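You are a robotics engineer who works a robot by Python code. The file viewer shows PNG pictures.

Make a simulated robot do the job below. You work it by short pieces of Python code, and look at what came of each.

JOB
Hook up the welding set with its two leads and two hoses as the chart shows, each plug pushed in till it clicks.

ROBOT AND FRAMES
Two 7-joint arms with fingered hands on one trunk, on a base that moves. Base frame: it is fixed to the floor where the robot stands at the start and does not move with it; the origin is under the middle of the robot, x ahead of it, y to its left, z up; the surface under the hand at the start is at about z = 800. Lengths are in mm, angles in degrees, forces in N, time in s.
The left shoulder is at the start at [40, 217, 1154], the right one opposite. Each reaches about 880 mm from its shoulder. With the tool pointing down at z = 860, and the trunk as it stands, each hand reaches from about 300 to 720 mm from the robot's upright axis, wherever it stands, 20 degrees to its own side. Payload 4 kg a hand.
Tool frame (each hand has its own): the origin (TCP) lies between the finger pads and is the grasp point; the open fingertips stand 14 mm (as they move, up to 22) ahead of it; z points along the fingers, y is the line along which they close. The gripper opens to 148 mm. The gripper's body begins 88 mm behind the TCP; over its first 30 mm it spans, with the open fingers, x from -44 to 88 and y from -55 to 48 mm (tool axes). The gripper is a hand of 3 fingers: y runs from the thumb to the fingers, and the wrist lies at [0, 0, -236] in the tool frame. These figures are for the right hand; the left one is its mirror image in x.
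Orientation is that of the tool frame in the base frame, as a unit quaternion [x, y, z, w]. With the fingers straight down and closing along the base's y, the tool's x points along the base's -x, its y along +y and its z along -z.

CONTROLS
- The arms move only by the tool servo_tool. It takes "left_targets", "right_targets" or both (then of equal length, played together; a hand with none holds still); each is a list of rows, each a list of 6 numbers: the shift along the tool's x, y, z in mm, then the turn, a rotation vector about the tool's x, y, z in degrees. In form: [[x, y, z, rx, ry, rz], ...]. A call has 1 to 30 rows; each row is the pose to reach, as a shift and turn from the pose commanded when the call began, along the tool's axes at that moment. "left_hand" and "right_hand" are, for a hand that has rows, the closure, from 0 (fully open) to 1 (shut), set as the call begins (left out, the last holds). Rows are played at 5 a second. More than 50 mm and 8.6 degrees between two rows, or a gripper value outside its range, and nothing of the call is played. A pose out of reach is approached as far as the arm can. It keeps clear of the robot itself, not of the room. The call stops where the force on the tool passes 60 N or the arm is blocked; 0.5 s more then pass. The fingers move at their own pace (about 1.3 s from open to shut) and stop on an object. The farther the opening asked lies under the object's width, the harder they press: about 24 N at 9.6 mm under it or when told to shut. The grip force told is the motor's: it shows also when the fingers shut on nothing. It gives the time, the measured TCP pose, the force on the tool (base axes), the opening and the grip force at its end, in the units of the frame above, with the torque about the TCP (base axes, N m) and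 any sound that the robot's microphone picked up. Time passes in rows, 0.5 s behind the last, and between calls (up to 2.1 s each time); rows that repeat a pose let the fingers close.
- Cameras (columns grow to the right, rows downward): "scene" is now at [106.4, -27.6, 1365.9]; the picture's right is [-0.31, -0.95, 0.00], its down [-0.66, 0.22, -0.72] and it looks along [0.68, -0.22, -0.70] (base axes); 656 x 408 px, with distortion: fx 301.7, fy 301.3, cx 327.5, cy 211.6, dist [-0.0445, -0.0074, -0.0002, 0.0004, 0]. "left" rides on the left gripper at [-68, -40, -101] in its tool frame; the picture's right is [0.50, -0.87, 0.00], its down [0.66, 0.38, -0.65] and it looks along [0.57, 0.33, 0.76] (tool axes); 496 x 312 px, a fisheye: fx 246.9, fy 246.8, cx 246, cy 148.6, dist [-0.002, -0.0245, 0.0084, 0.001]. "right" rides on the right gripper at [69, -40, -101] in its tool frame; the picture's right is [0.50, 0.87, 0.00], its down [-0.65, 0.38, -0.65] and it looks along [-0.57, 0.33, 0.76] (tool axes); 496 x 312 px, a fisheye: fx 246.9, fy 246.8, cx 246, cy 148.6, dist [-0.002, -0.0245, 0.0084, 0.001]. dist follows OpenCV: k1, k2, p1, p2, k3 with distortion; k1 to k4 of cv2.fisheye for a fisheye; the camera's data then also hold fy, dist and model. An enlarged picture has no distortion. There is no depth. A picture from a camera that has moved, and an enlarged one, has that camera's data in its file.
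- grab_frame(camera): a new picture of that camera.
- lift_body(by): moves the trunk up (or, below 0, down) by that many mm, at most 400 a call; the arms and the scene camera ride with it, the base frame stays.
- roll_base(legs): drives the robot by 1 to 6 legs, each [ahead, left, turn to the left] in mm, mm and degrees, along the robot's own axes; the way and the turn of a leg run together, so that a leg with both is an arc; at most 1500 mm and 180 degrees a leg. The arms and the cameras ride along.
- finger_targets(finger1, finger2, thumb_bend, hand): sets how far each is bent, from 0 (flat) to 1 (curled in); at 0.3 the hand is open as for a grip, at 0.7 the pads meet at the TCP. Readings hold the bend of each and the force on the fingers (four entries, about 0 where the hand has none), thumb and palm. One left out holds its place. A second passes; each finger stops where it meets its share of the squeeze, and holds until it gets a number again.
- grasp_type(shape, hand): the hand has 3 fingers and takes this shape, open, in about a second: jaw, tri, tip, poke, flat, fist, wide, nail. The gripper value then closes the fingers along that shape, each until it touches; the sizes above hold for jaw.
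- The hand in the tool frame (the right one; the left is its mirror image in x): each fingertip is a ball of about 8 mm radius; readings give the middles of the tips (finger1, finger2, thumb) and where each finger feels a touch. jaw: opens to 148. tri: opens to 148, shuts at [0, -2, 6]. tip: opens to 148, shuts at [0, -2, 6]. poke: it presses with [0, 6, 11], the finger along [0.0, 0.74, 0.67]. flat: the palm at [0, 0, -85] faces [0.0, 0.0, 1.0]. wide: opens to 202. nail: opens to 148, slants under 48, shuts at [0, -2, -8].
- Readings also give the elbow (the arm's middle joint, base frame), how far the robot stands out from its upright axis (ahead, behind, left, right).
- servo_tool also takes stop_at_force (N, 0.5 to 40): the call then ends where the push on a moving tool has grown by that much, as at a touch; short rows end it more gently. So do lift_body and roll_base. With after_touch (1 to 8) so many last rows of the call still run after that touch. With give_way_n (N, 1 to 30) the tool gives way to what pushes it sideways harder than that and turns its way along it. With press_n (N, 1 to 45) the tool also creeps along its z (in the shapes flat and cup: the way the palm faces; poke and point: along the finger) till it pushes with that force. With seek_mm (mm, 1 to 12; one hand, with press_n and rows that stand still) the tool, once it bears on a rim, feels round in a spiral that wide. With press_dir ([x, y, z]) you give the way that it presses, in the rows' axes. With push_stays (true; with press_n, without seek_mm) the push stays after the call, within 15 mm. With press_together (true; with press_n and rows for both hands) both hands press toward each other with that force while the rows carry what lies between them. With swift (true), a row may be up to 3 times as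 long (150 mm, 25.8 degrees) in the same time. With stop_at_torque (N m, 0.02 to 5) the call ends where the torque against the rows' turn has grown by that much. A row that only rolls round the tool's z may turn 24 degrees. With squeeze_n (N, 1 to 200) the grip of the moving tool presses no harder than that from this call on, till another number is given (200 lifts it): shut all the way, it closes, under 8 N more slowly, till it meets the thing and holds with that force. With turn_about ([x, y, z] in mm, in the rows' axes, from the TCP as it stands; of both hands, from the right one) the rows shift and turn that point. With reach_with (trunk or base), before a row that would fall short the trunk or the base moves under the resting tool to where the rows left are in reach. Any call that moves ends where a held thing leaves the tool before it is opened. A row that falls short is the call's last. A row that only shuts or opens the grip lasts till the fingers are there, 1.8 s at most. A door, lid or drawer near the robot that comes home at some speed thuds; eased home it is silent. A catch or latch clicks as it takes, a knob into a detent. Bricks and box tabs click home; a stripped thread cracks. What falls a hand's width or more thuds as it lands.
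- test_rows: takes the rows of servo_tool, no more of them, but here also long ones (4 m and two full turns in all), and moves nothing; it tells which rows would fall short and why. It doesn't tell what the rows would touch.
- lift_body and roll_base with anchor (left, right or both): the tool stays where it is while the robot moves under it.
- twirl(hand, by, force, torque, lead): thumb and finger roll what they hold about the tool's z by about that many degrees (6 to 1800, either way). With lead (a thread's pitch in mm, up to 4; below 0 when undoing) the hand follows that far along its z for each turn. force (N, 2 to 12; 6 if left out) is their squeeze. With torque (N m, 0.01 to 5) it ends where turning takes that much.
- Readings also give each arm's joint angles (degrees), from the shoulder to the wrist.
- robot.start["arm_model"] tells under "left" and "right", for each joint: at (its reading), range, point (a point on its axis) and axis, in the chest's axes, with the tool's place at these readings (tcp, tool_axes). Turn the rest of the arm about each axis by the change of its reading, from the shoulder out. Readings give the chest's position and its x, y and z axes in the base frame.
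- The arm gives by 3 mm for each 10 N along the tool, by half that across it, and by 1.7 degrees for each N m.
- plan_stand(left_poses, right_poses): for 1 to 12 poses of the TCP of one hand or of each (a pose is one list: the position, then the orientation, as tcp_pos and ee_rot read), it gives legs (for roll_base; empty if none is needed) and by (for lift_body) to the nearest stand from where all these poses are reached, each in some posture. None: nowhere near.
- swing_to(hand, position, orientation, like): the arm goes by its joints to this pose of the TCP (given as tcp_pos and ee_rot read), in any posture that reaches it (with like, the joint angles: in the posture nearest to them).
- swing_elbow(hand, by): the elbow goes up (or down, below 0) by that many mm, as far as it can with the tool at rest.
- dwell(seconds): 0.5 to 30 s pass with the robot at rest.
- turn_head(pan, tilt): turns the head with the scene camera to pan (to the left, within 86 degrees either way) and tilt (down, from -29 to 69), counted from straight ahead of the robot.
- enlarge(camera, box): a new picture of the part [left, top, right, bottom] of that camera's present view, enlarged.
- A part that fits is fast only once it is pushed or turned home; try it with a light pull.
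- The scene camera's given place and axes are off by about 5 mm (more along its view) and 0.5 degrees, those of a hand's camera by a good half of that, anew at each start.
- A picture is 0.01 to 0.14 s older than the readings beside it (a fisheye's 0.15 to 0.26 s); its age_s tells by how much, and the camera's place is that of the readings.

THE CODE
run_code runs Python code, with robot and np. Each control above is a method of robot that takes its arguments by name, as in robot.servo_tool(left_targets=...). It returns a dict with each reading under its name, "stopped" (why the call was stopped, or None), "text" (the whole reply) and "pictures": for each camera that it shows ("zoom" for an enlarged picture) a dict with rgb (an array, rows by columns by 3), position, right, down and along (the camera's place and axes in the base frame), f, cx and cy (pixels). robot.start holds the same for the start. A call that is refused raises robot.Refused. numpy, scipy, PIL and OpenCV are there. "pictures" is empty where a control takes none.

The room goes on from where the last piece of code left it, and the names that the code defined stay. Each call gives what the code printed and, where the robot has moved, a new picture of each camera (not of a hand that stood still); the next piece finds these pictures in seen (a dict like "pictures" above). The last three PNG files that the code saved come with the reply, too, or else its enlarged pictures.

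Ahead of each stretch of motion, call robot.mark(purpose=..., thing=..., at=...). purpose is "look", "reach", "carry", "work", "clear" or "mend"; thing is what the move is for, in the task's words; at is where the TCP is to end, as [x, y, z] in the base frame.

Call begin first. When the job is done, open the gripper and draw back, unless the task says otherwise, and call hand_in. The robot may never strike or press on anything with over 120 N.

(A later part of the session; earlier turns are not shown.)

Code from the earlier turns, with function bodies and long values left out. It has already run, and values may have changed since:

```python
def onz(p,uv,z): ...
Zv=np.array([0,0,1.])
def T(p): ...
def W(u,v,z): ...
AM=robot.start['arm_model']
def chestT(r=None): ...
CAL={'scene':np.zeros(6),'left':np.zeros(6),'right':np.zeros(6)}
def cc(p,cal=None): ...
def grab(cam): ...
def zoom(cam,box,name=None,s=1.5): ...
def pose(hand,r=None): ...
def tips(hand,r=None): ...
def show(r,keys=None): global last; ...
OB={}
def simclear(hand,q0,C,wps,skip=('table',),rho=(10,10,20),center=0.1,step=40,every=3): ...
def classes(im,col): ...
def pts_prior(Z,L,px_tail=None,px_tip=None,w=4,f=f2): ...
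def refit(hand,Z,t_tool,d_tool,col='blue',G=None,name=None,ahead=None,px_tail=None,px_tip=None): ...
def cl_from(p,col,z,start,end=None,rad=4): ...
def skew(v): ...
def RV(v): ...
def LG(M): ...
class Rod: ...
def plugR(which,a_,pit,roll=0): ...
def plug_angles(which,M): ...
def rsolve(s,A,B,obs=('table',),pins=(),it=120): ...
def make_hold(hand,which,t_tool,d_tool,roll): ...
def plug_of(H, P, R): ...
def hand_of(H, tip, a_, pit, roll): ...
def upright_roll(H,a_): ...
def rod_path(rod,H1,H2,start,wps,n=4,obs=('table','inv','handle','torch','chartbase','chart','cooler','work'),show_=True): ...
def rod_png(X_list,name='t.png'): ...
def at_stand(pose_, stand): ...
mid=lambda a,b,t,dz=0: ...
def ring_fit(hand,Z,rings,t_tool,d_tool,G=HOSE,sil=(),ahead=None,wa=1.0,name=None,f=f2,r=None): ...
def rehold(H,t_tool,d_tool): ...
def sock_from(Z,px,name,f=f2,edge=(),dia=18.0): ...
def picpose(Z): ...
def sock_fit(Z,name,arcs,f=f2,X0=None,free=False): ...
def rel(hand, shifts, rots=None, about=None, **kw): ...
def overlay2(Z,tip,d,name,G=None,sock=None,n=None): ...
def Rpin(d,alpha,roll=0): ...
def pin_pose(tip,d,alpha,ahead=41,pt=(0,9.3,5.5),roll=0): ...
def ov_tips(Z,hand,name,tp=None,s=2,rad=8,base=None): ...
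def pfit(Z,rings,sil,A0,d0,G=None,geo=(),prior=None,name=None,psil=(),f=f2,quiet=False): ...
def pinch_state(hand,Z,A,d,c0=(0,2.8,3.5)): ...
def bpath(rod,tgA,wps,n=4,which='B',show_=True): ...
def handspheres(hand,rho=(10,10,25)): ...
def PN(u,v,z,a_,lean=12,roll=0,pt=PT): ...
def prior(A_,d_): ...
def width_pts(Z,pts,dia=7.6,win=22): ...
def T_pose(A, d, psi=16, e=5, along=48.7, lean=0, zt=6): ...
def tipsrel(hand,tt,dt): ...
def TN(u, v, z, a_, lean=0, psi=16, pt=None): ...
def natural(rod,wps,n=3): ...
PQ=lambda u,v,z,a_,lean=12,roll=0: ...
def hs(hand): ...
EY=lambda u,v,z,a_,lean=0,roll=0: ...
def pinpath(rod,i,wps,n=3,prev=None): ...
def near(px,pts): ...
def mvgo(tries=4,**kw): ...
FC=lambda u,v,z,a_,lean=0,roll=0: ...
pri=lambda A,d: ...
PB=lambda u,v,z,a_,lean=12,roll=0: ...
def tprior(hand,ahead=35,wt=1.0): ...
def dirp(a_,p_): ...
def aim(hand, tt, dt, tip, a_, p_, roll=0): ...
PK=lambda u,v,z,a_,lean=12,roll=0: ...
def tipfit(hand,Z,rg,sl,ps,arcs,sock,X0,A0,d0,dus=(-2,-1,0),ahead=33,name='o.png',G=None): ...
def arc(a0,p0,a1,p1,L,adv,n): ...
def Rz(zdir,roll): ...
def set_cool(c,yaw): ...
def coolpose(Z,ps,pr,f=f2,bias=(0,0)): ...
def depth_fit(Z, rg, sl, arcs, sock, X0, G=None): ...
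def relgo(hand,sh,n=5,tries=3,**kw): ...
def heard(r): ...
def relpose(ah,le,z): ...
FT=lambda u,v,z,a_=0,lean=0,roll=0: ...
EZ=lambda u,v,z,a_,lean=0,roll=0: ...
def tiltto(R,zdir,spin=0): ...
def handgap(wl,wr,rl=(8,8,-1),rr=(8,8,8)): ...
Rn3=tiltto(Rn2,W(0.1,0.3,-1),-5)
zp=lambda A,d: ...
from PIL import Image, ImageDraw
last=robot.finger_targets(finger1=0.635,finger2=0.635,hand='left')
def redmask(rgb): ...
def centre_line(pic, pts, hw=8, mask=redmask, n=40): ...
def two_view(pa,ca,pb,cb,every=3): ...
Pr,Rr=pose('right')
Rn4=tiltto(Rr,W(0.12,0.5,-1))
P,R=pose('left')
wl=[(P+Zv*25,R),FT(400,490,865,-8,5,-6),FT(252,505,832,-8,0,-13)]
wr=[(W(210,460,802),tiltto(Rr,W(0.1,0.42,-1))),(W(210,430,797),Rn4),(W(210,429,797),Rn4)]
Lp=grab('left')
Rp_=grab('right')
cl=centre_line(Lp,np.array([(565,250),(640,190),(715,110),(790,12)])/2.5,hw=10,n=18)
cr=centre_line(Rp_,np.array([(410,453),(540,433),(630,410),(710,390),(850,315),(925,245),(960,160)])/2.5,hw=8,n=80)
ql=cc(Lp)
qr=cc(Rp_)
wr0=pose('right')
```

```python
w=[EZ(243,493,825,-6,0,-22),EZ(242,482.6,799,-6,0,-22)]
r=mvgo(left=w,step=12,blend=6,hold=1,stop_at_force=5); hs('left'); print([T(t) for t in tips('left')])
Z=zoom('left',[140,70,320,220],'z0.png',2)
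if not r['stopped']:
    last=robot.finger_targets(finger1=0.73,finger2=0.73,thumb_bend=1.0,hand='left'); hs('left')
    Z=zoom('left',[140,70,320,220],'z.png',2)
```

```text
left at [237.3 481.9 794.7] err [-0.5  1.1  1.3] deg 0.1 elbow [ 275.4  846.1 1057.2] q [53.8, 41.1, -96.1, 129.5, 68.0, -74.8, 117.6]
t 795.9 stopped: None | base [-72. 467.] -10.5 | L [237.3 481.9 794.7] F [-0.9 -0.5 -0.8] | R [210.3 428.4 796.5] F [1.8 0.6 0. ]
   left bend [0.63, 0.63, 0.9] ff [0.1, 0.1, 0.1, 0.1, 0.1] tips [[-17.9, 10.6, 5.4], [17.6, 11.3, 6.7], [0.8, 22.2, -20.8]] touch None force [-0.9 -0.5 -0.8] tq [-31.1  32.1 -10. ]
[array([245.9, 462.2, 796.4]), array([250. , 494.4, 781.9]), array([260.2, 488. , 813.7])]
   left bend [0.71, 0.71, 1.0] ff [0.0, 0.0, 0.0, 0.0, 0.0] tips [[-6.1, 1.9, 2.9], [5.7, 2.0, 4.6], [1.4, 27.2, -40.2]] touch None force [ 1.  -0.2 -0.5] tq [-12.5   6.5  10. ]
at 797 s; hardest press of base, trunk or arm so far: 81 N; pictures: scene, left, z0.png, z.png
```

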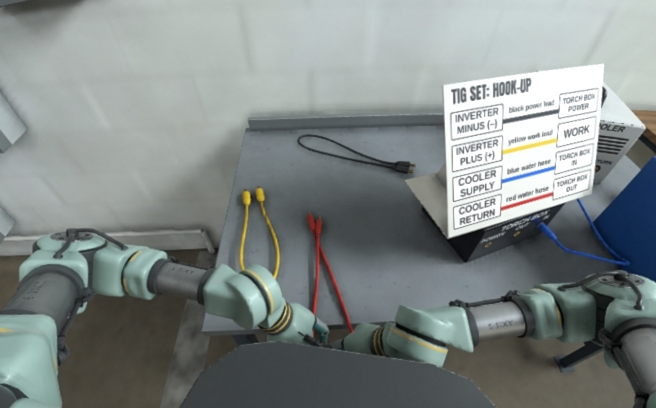

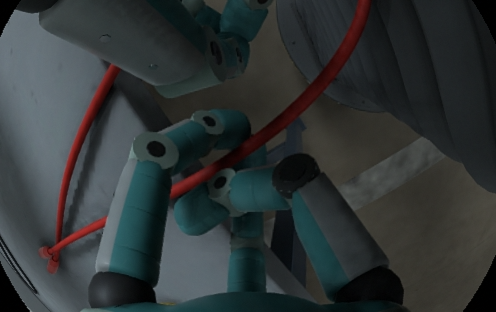

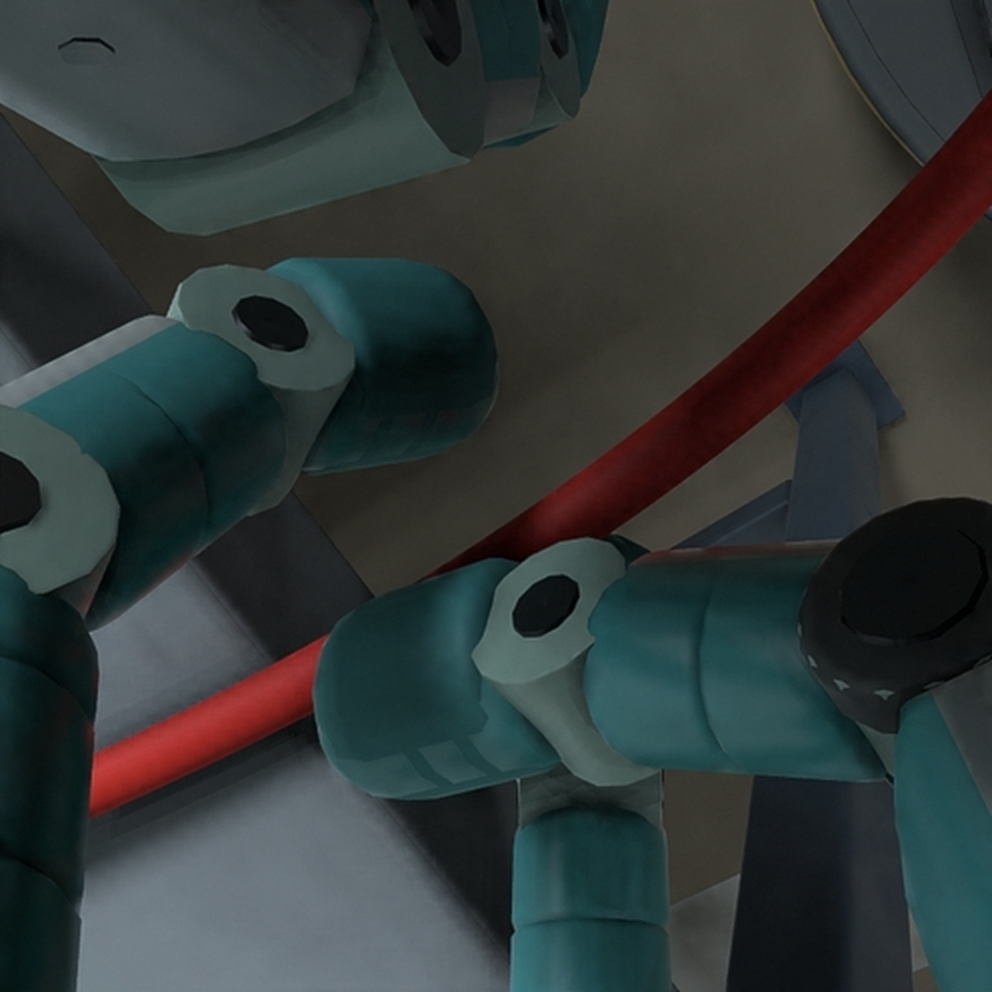

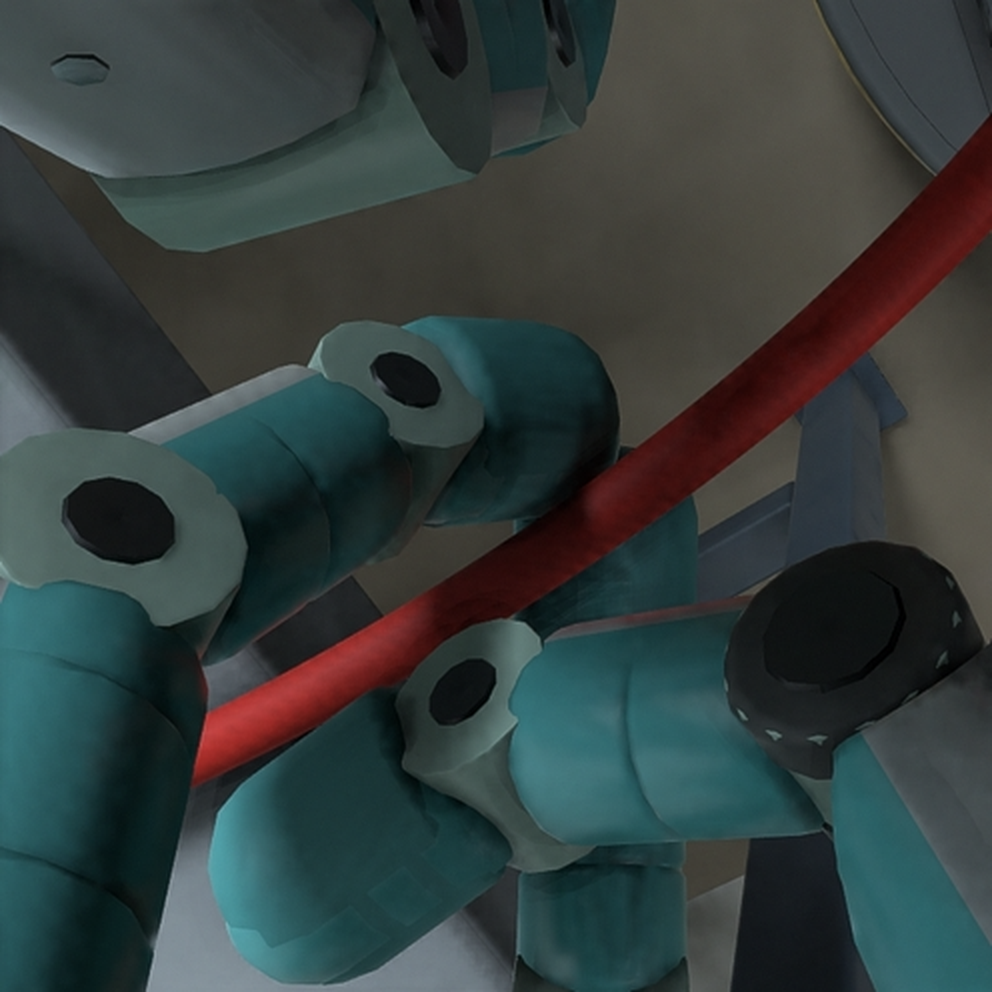

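```python
robot.mark(purpose='reach',thing='red hose plug',at=[float(x) for x in EZ(600,480,835,-3,8)[0]])
r=mvgo(left=[EZ(244,486,826,-4,0,-20),EZ(300,486,830,-3,0,-12)],step=20,blend=12)
r=mvgo(left=[EZ(380,482,828,-3,0,-4),EZ(470,480,828,-3,3,0)],right=[(W(210,440,797),tiltto(Rn3,W(0.08,0.35,-1))),(W(210,440,797),Rn3)],step=22,blend=12); hs('left'); hs('right')
Lp=grab('left'); Image.fromarray(Lp['rgb']).resize((1240,780),Image.LANCZOS).save('l.png')
Rp_=grab('right'); Image.fromarray(Rp_['rgb']).resize((1240,780),Image.LANCZOS).save('r.png')
```

```text
left at [295.4 485.9 824.4] err [-0.6  0.9  0.3] deg 0.3 elbow [ 318.2  810.8 1104.1] q [65.9, 36.3, -97.1, 123.6, 84.8, -84.9, 122.2]
t 798.8 stopped: None | base [-72. 467.] -10.5 | L [295.4 485.9 824.4] F [-1.4  0.2  0. ] | R [210.5 428.4 796.7] F [ 1.2  0.9 -0.1]
left at [466.3 481.2 823.1] err [-0.   1.   1.3] deg 0.2 elbow [ 352.2  734.8 1134.9] q [73.8, 24.3, -96.3, 86.5, 99.0, -89.9, 99.4]
right at [211.9 441.8 795.6] err [ 1.9  1.8 -1.4] deg 0.3 elbow [ 218.8   97.1 1064.4] q [63.4, 18.9, -108.1, 125.6, -159.3, 82.7, 128.6]
t 801.4 stopped: None | base [-72. 467.] -10.5 | L [466.3 481.2 823.1] F [-1.  -0.1  0. ] | R [211.9 441.8 795.6] F [1.  0.4 0.5]
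   left bend [0.72, 0.72, 1.0] ff [0.1, 0.0, 0.1, 0.0, 0.0] tips [[-5.1, 1.2, 3.3], [4.6, 1.1, 2.7], [0.3, 28.1, -40.8]] touch None force [-1.  -0.1  0. ] tq [-40.6  29.1  30. ]
   right bend [0.72, 0.71, 0.7] ff [0.1, 0.1, 0.0, 0.0, 0.0] tips [[2.8, -0.6, 4.5], [-6.7, -0.9, 5.5], [0.0, -9.8, 6.8]] touch None force [1.  0.4 0.5] tq [44.7 24.6 10. ]
at 801 s; hardest press of base, trunk or arm so far: 81 N; pictures: scene, right, left, l.png, r.png
```

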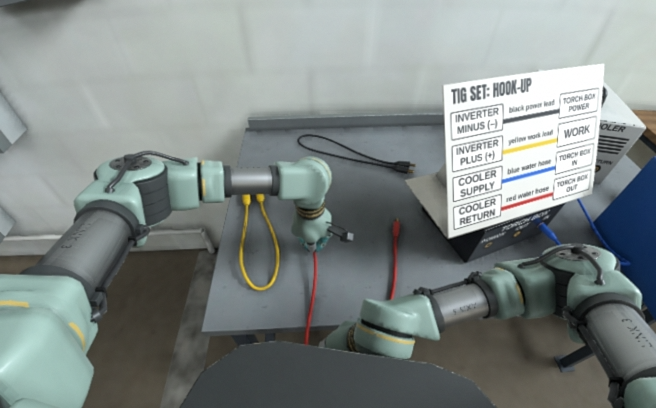

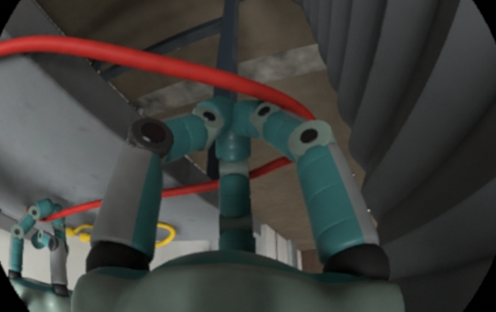

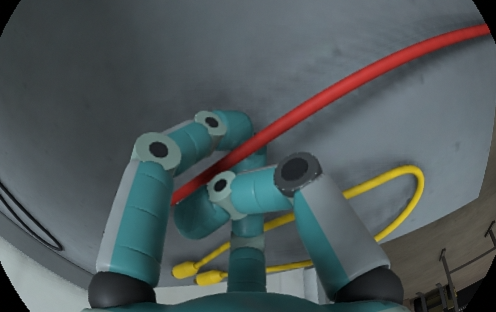

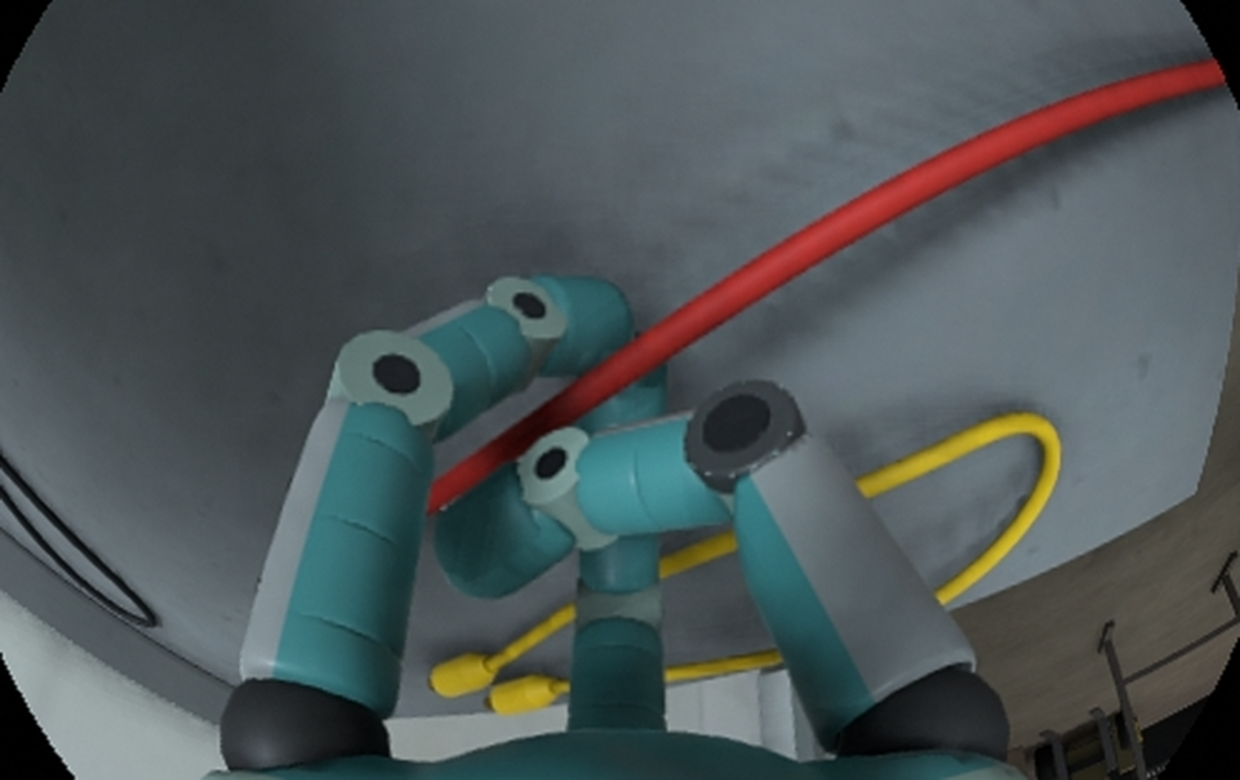

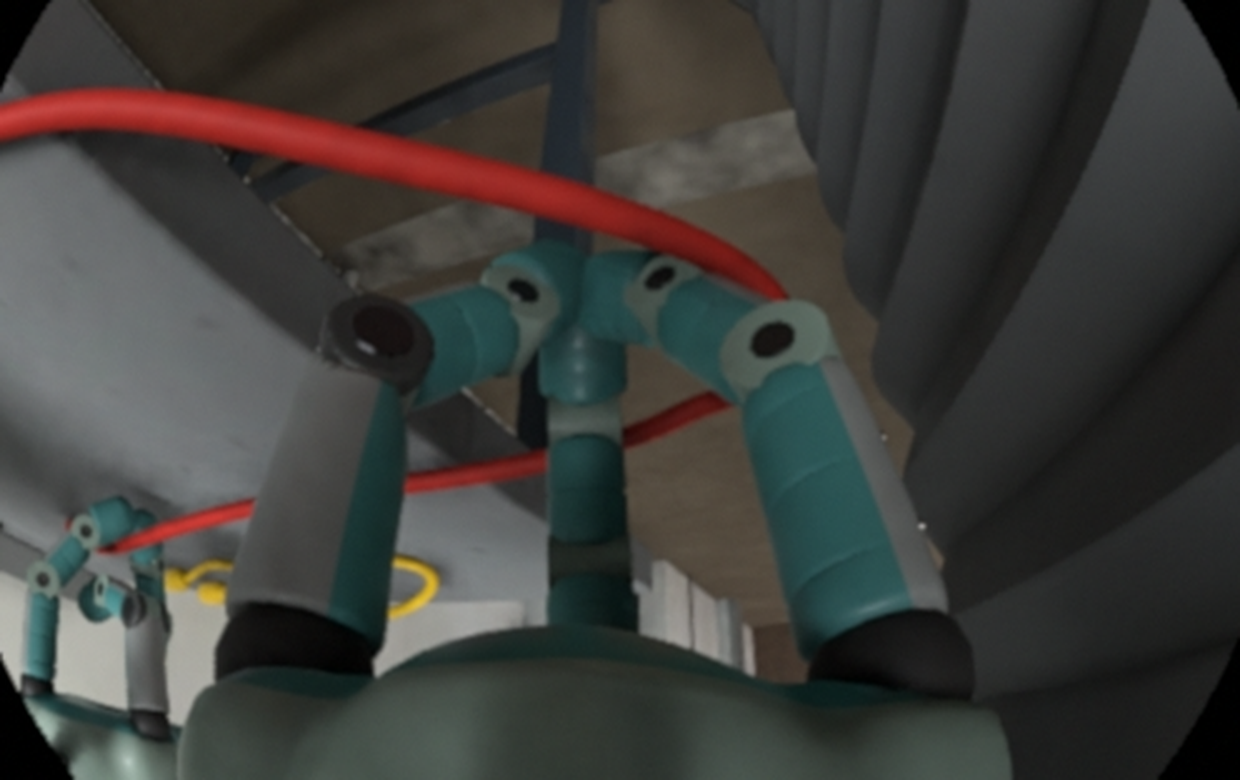

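```python
r=mvgo(left=[EZ(565,478,836,-3,8,0)],step=20,hold=1); hs('left'); hs('right')
Z=zoom('left',[150,50,340,200],'z.png',2)
```

```text
left at [561.5 480.6 828.1] err [-0.4  2.4 -1.4] deg 0.4 elbow [ 354.6  697.2 1131.3] q [73.7, 18.4, -91.8, 64.9, 96.4, -86.2, 82.5]
t 803.6 stopped: None | base [-72. 467.] -10.5 | L [561.5 480.6 828.1] F [-0.6  0.6 -0.4] | R [212.1 441.7 795.6] F [ 2.1  0.4 -0.8]
   left bend [0.72, 0.72, 1.0] ff [0.1, 0.0, 0.0, 0.1, 0.1] tips [[-5.1, 1.2, 3.3], [4.6, 1.1, 2.7], [-0.1, 28.2, -38.8]] touch None force [-0.6  0.6 -0.4] tq [ -0.5 -31.6   0. ]
   right bend [0.72, 0.71, 0.7] ff [0.1, 0.0, 0.1, 0.0, 0.1] tips [[2.8, -0.6, 4.5], [-6.7, -0.9, 5.5], [0.0, -9.8, 6.8]] touch None force [ 2.1  0.4 -0.8] tq [-9.5 -3.  10. ]
at 804 s; hardest press of base, trunk or arm so far: 81 N; pictures: scene, left, z.png
```

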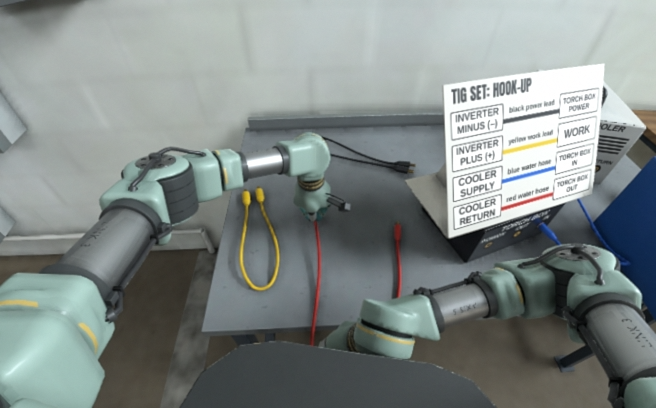

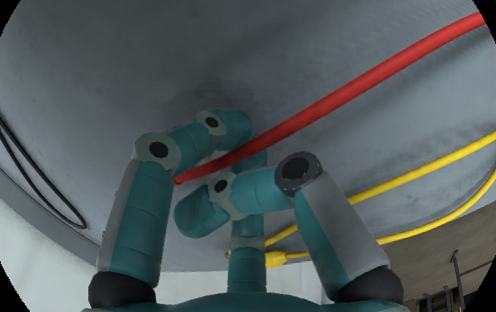

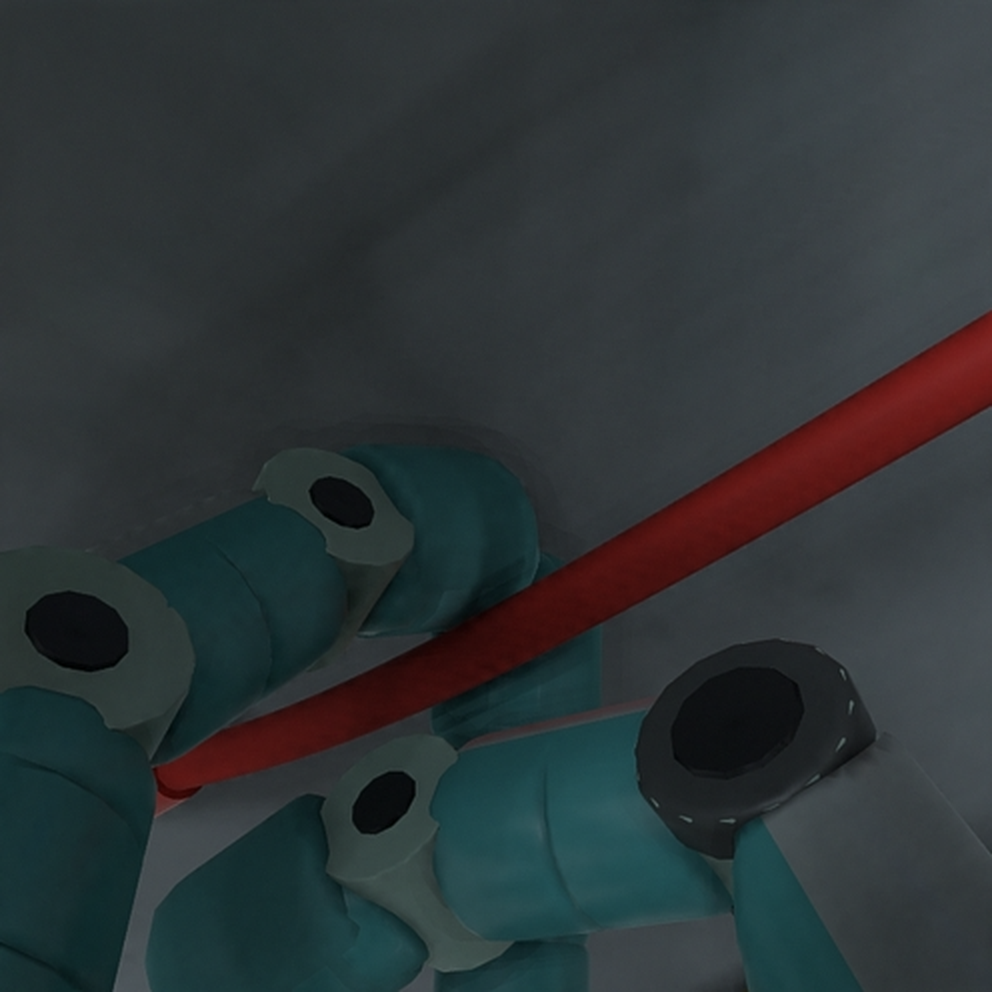

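```python
r=mvgo(left=[EZ(621,477,848,-3,14,0)],step=14,hold=1,stop_at_force=7); hs('left'); hs('right')
Z=zoom('left',[150,50,340,200],'z.png',2)
```

```text
left at [618.6 476.6 840. ] err [ 0.  -0.5 -1.2] deg 0.3 elbow [ 359.2  666.7 1134.3] q [74.2, 14.1, -89.3, 52.6, 91.7, -81.0, 73.2]
t 807.6 stopped: None | base [-72. 467.] -10.5 | L [618.6 476.6 840. ] F [0.8 0.7 0.1] | R [211.8 441.6 795.6] F [0.8 0.  0.3]
   left bend [0.72, 0.72, 1.0] ff [0.0, 0.0, 0.1, 0.0, 0.0] tips [[-5.5, 1.5, 2.9], [4.6, 1.1, 2.7], [-0.1, 28.2, -38.8]] touch None force [0.8 0.7 0.1] tq [ 37.6 -19.6 -20. ]
   right bend [0.72, 0.71, 0.7] ff [0.0, 0.0, 0.0, 0.1, 0.0] tips [[3.2, 0.2, 4.8], [-6.7, -0.9, 5.5], [0.0, -9.8, 6.8]] touch None force [0.8 0.  0.3] tq [0. 0. 0.]
at 808 s; hardest press of base, trunk or arm so far: 81 N; pictures: scene, left, z.png
```

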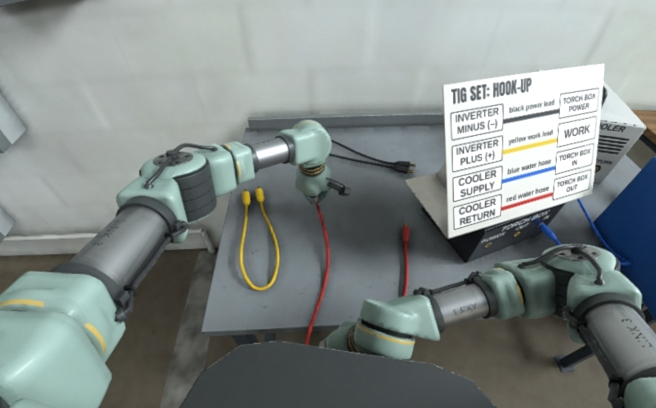

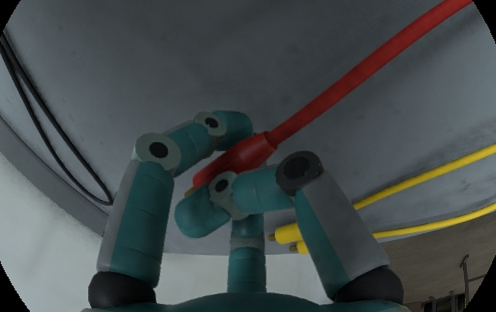

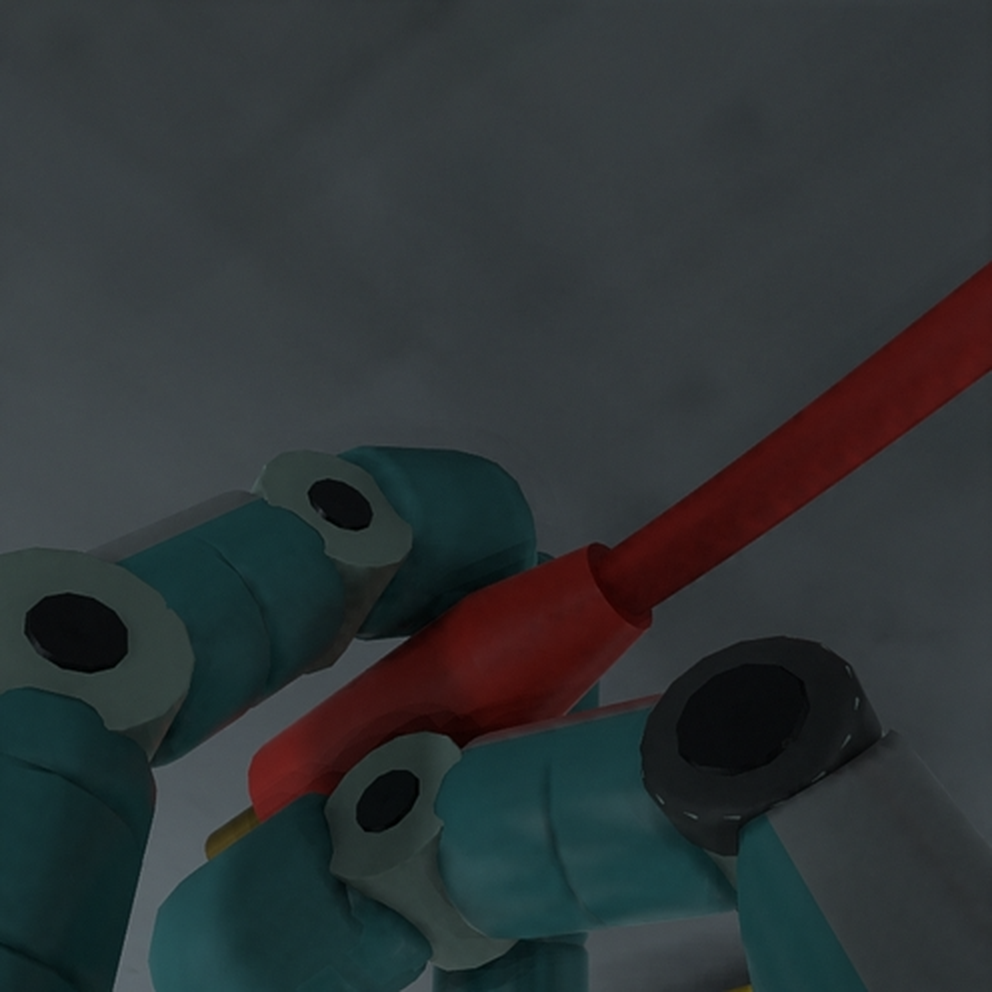

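```python
last=robot.finger_targets(thumb_bend=0.905,hand='left'); show(last); hs('left')
last=robot.dwell(seconds=0.5); hs('left')
Z=zoom('left',[150,50,340,200],'z.png',2)
for k in OB: print(k,T(OB[k][0]).round(),OB[k][2].round())
```

```text
t 809.0 stopped: None | base [-72. 467.] -10.5 | L [618.5 476.2 840. ] F [-0.7  0.3 -0.1] | R [211.8 441.5 795.6] F [-0.2  0.4  0.1]
   left bend [0.7, 0.71, 0.95] ff [6.4, 5.0, 0.0, 0.0, 10.4] tips [[-6.4, 5.6, 4.9], [5.1, 5.5, 5.4], [-0.4, 23.0, -28.0]] touch [[-4.9, 5.8, -1.7], [5.4, 6.6, -3.3], [-0.1, 2.1, -16.3]] force [-0.7  0.3 -0.1] tq [-47.2  16.6  40. ]
   left bend [0.71, 0.71, 0.99] ff [3.9, 3.0, 0.1, 0.0, 4.4] tips [[-5.9, 5.4, 4.5], [5.2, 5.6, 4.3], [0.0, 25.2, -30.4]] touch [[-5.1, 5.7, -2.6], [5.7, 6.8, -3.1], [0.0, 4.9, -17.1]] force [-0.3  0.4 -0.5] tq [41.2  2.5 20. ]
inv [ 471. -264.  926.] [158.  99. 125.]
handle [ 471. -264. 1078.] [93. 11. 26.]
cooler [944. -91. 911.] [157. 108. 109.]
chandle [ 944.  -91. 1046.] [85. 11. 26.]
work [ 701. -372.  855.] [78. 49. 54.]
table [627. 224. 779.] [380. 705.  22.]
torch [525. 182. 866.] [ 97. 134.  65.]
chartbase [527. 188. 933.] [100. 212.   3.]
chart [ 510.  175. 1065.] [149. 212.   3.]
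at 810 s; hardest press of base, trunk or arm so far: 81 N; pictures: scene, left, z.png
```

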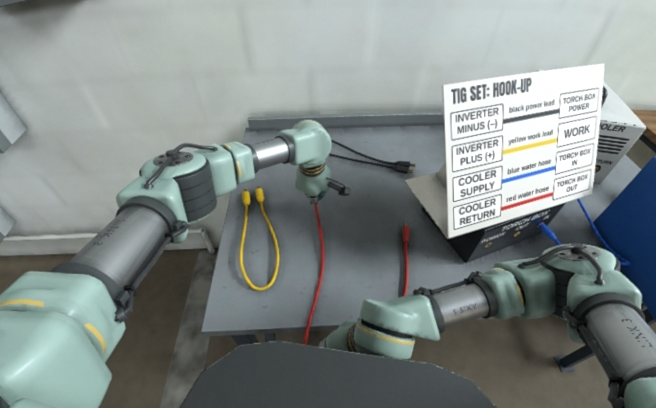

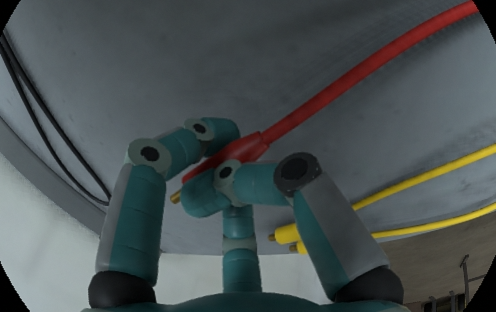

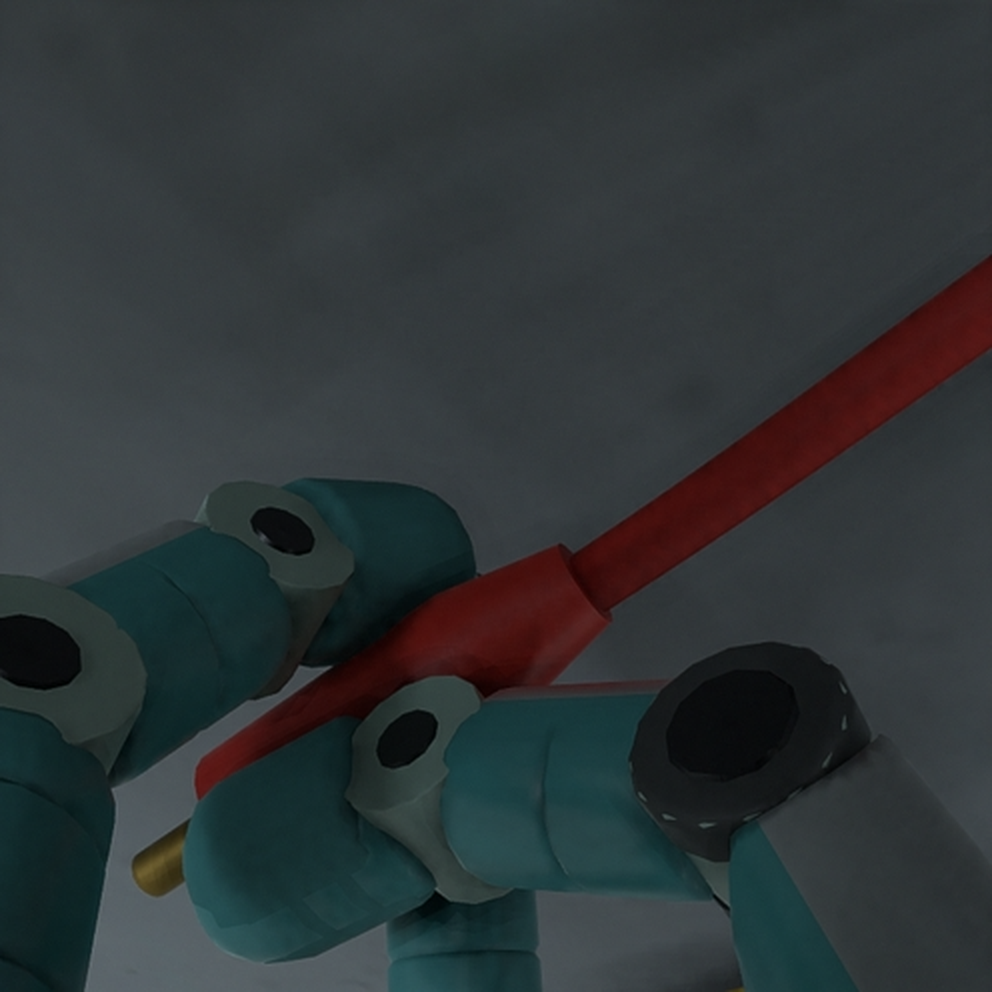

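```python
P,R=pose('left')
Z=zoom('left',[150,50,340,200],'z.png',2)
S=grab('scene'); qs=cc(S); Rp_=grab('right'); qr=cc(Rp_); Image.fromarray(Rp_['rgb']).resize((1240,780),Image.LANCZOS).save('r.png')
print('R2',[T(onz(qs,np.array(p,float),808)).round()[:2].tolist() for p in [(406,226),(406,245),(406,270),(403,294)]])
C=chestT(last); qR=np.array(last['right_joint angles'],float); print(np.array(AM['right']['range']))
print(CAL)
Pr,Rr=pose('right')
g=EZ(250,320,800,-5,0,0)
# roll about the vertical the long way
wr=[(Pr+W(5,-5,60),Rr)]
for k,a_ in enumerate((190,250,310,355)): wr.append((W(225+8*k,420-30*k,880),EZ(0,0,0,a_,0,0)[1]))
wr.append(EZ(250,320,835,-5))
q_=simclear('right',qR,C,wr+[g],rho=(18,18,-1),every=4)
```

```text
R2 [[543.0, 232.0], [481.0, 244.0], [407.0, 259.0], [345.0, 278.0]]
[[ -66.  170.]
 [ -23.  147.]
 [-147.  147.]
 [   2.  144.]
 [-164.  164.]
 [-164.  164.]
 [-172.  172.]]
{'scene': array([ 1.3,  1.5,  0.5,  0.3, -0.5, -0.4]), 'left': array([ 2.1, -0.8, -0.1,  0.4, -1. ,  0.1]), 'right': array([ 1.3,  2.4, -3.7, -0.3,  0.7,  0.5])}
0 tcp [211. 440. 818.] err 0 q [  66.   19. -108.  128. -157.   83.  130.] mg 7 elb [ 229.   99. 1083.] [(159, 'chart', 'fore'), (162, 'chartbase', 'fore')]
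4 tcp [220. 429. 867.] err 0 q [  82.   14. -111.  127. -137.   80.  107.] mg 17 elb [ 269.  124. 1173.] [(167, 'chart', 'fore'), (199, 'chartbase', 'fore')]
8 tcp [225. 420. 879.] err 0 q [  92.    6. -117.  124. -127.   78.   81.] mg 20 elb [ 287.  170. 1230.] [(176, 'chart', 'elbow'), (192, 'chartbase', 'cam')]
12 tcp [229. 405. 880.] err 0 q [  96.    6. -122.  125. -124.   72.   52.] mg 19 elb [ 287.  171. 1256.] [(186, 'chart', 'elbow'), (196, 'chartbase', 'cam')]
16 tcp [233. 390. 880.] err 0 q [  99.    7. -125.  126. -122.   67.   21.] mg 18 elb [ 284.  165. 1273.] [(192, 'chart', 'fore'), (199, 'chartbase', 'finger')]
20 tcp [237. 374. 880.] err 0 q [ 101.    8. -128.  126. -121.   63.  -10.] mg 18 elb [ 281.  157. 1285.] [(192, 'chartbase', 'finger'), (194, 'chart', 'finger')]
24 tcp [241. 358. 880.] err 0 q [ 103.    9. -131.  126. -120.   60.  -42.] mg 16 elb [ 276.  146. 1294.] [(196, 'chart', 'body'), (196, 'chartbase', 'body')]
28 tcp [247. 338. 880.] err 0 q [ 104.   12. -133.  127. -120.   58.  -75.] mg 14 elb [ 270.  129. 1300.] [(160, 'chartbase', 'finger'), (161, 'chart', 'finger')]
32 tcp [246. 320. 794.] err 0 q [  90.   15. -135.  119. -133.   61.  -88.] mg 12 elb [ 268.  110. 1212.] [(156, 'chartbase', 'finger'), (158, 'chart', 'fore')]
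worst (152, 'chartbase', 'finger', 29)
at 810 s; hardest press of base, trunk or arm so far: 81 N; pictures: z.png, r.png
```

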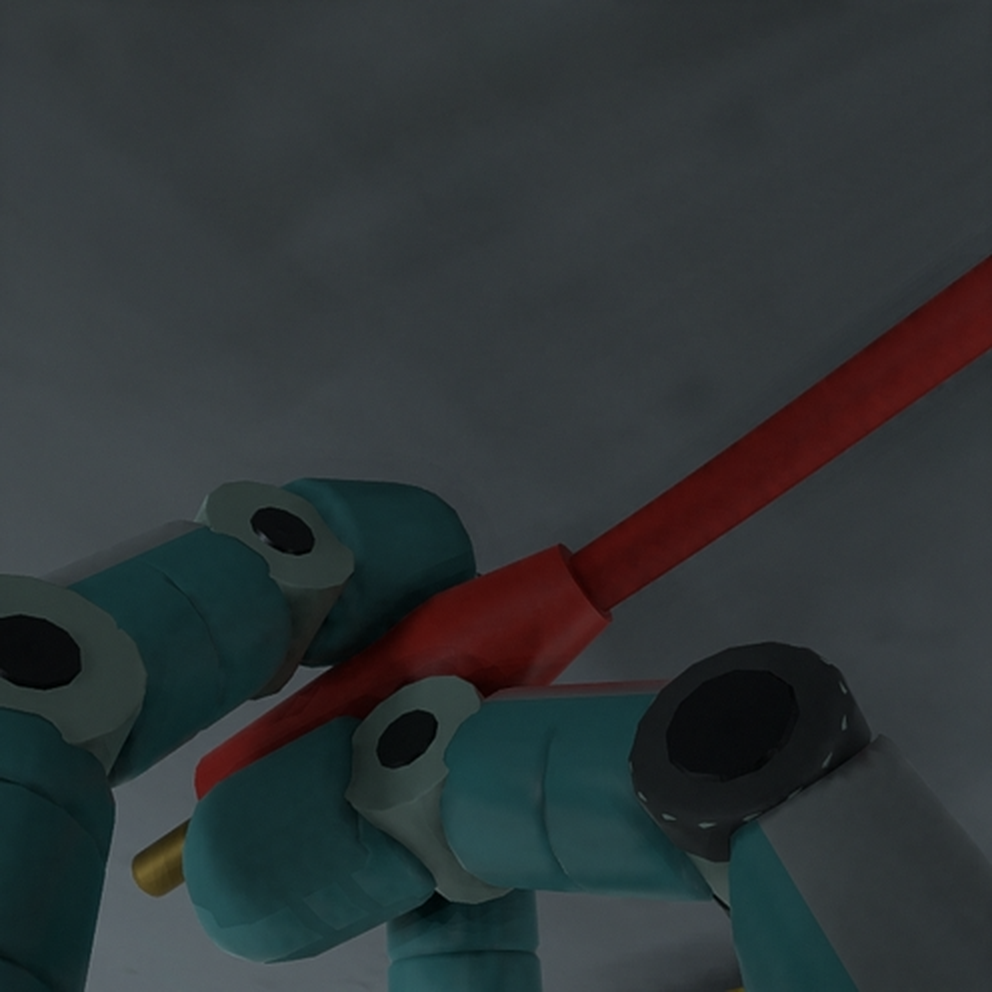

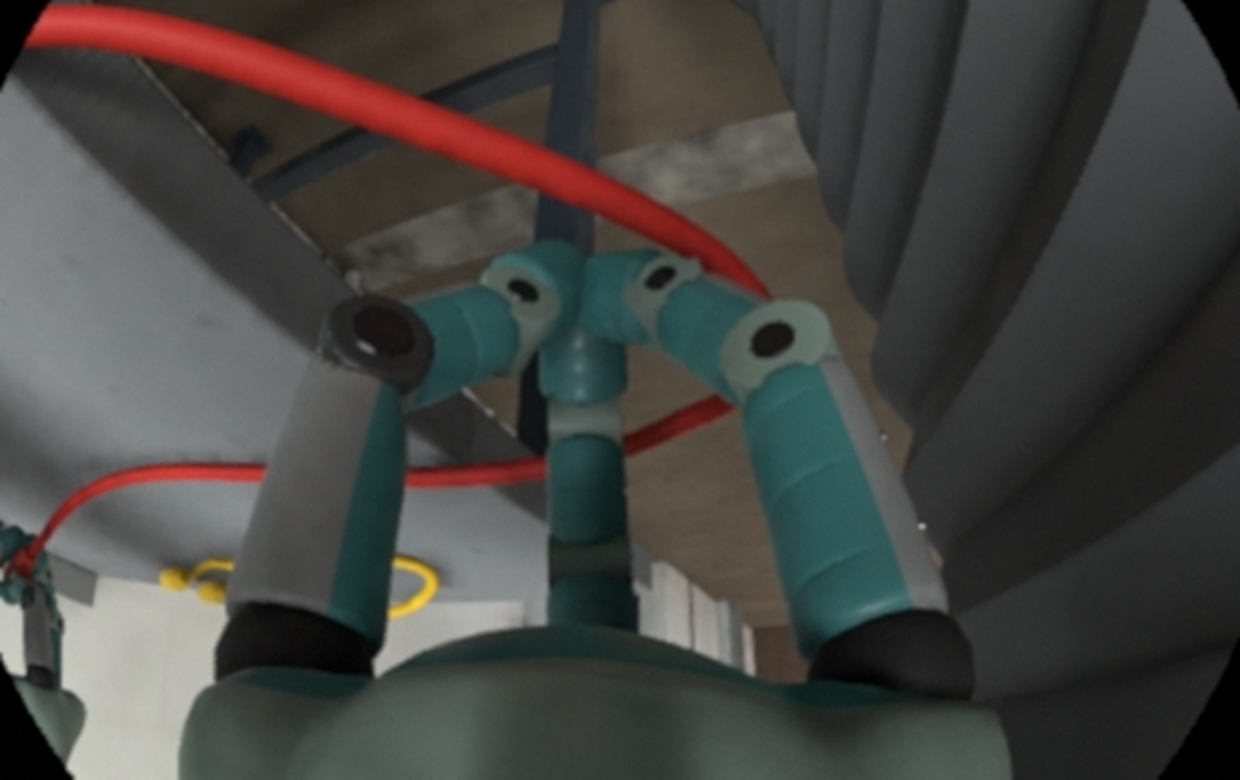

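```python
wr=[(Pr+W(5,-5,45),Rn3)]
for k,a_ in enumerate((190,250,300)): wr.append((W(225+8*k,415-27*k,868),EZ(0,0,0,a_,0,0)[1]))
wr.append(FT(250,335,842,-33))
robot.mark(purpose='reach',thing='red hose',at=[float(x) for x in EZ(248,335,802,-33)[0]])
r=mvgo(right=wr,step=40,blend=25,right_hand=0.78)
last=robot.finger_targets(finger1=0.625,finger2=0.625,thumb_bend=0.93,hand='right'); hs('right')
Rp_=grab('right'); Image.fromarray(Rp_['rgb']).resize((1240,780),Image.LANCZOS).save('r.png')
print([T(t) for t in tips('right')])
```

```text
right at [220.  424.  854.1] err [-20.8  83.    6.1] deg 167.8 elbow [ 262.8  117.2 1154.4] q [79.4, 14.5, -110.5, 127.5, -140.4, 82.7, 104.9]
  ( stopped in row 7 (left hand): the held thing left the tool;  )
right at [224.9 412.2 853.1] err [-15.9  71.2   5.1] deg 144.7 elbow [ 266.3  114.6 1180.1] q [84.0, 15.0, -115.1, 126.3, -134.2, 74.7, 83.1]
  ( stopped in row 6 (left hand): the held thing left the tool;  )
right at [241.6 340.  848.4] err [ 0.9 -1.   0.4] deg 0.5 elbow [ 273.3  125.1 1260. ] q [97.8, 12.6, -131.9, 126.7, -127.8, 63.0, -56.1]
t 819.2 stopped: None | base [-72. 467.] -10.5 | L [617.4 475.8 839.7] F [ 1.4  0.2 -1.1] | R [241.6 340.  848.4] F [0.9 0.7 0.7]
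   right bend [0.62, 0.62, 0.93] ff [0.0, 0.0, 0.1, 0.0, 0.0] tips [[19.8, 12.3, 6.7], [-19.6, 10.5, 5.9], [-0.3, 20.8, -21.4]] touch None force [ 0.3 -0.1 -0.5] tq [-19.1  -6.   40. ]
[array([262.9, 350.1, 841.8]), array([239.9, 318. , 842.3]), array([258.8, 328.5, 869.8])]
at 821 s; hardest press of base, trunk or arm so far: 81 N; pictures: scene, right, r.png
```

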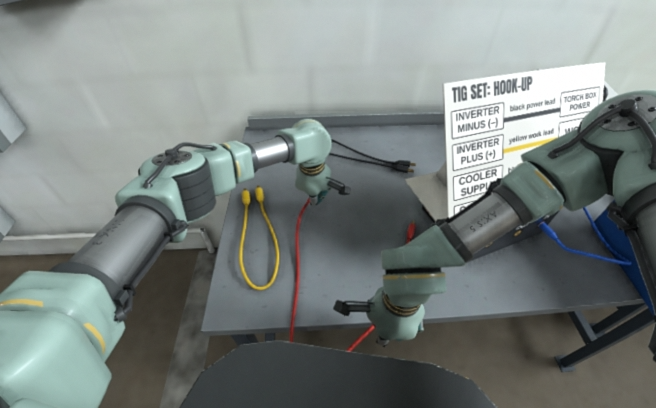

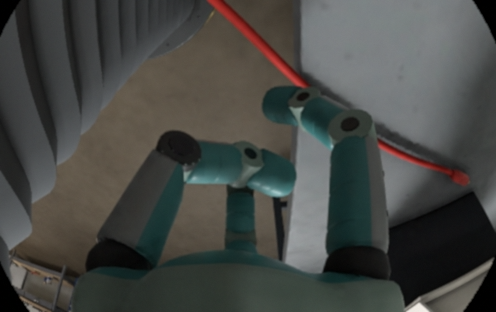

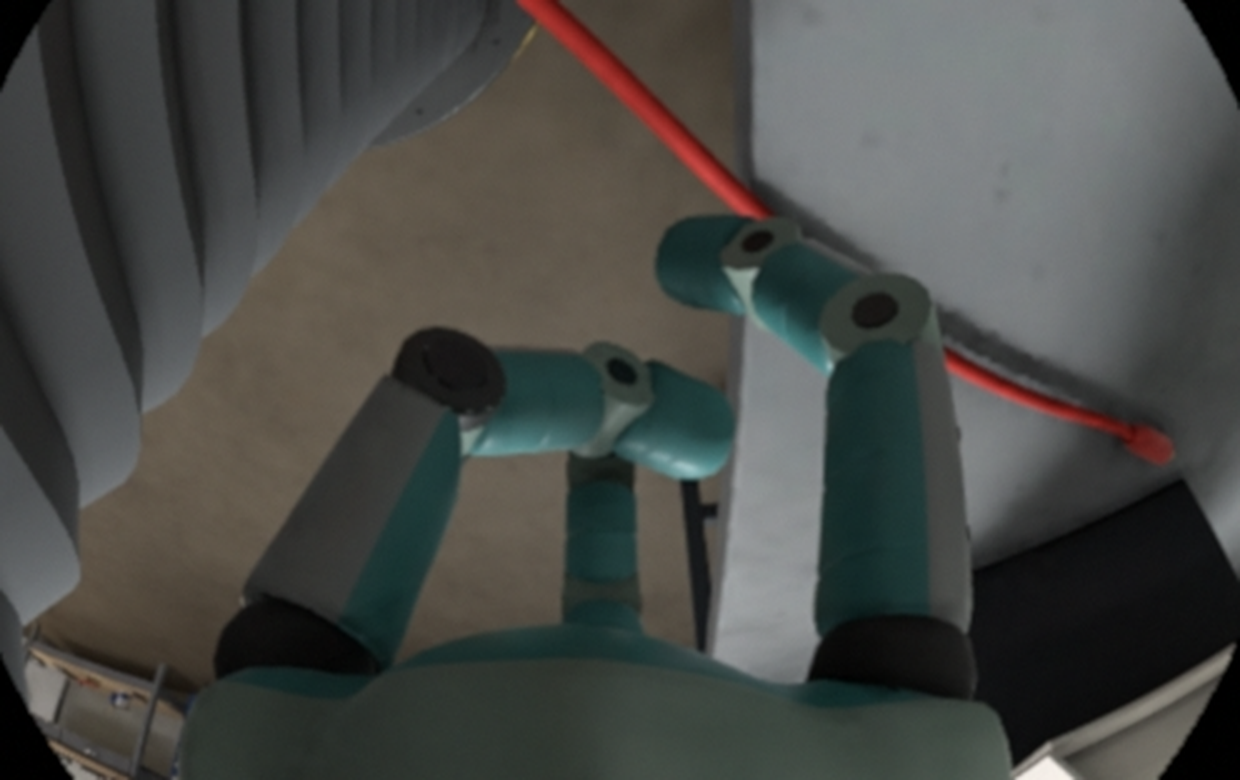

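```python
hs('left')
Z=zoom('left',[150,50,340,200],'z.png',2)
Lp=grab('left'); Image.fromarray(Lp['rgb']).resize((1240,780),Image.LANCZOS).save('l.png')
```

```text
left bend [0.75, 0.71, 0.9] ff [5.5, 11.5, 0.0, 0.0, 14.8] tips [[-2.0, -7.5, -1.0], [-1.4, 12.8, 3.7], [0.1, 20.8, -26.4]] touch [[1.6, -3.8, -4.2], [2.3, 12.9, -3.6], [1.9, 0.5, -16.1]] force [-0.6 -0.1 -0.2] tq [-15.6  16.1  70. ]
at 821 s; hardest press of base, trunk or arm so far: 81 N; pictures: z.png, l.png
```

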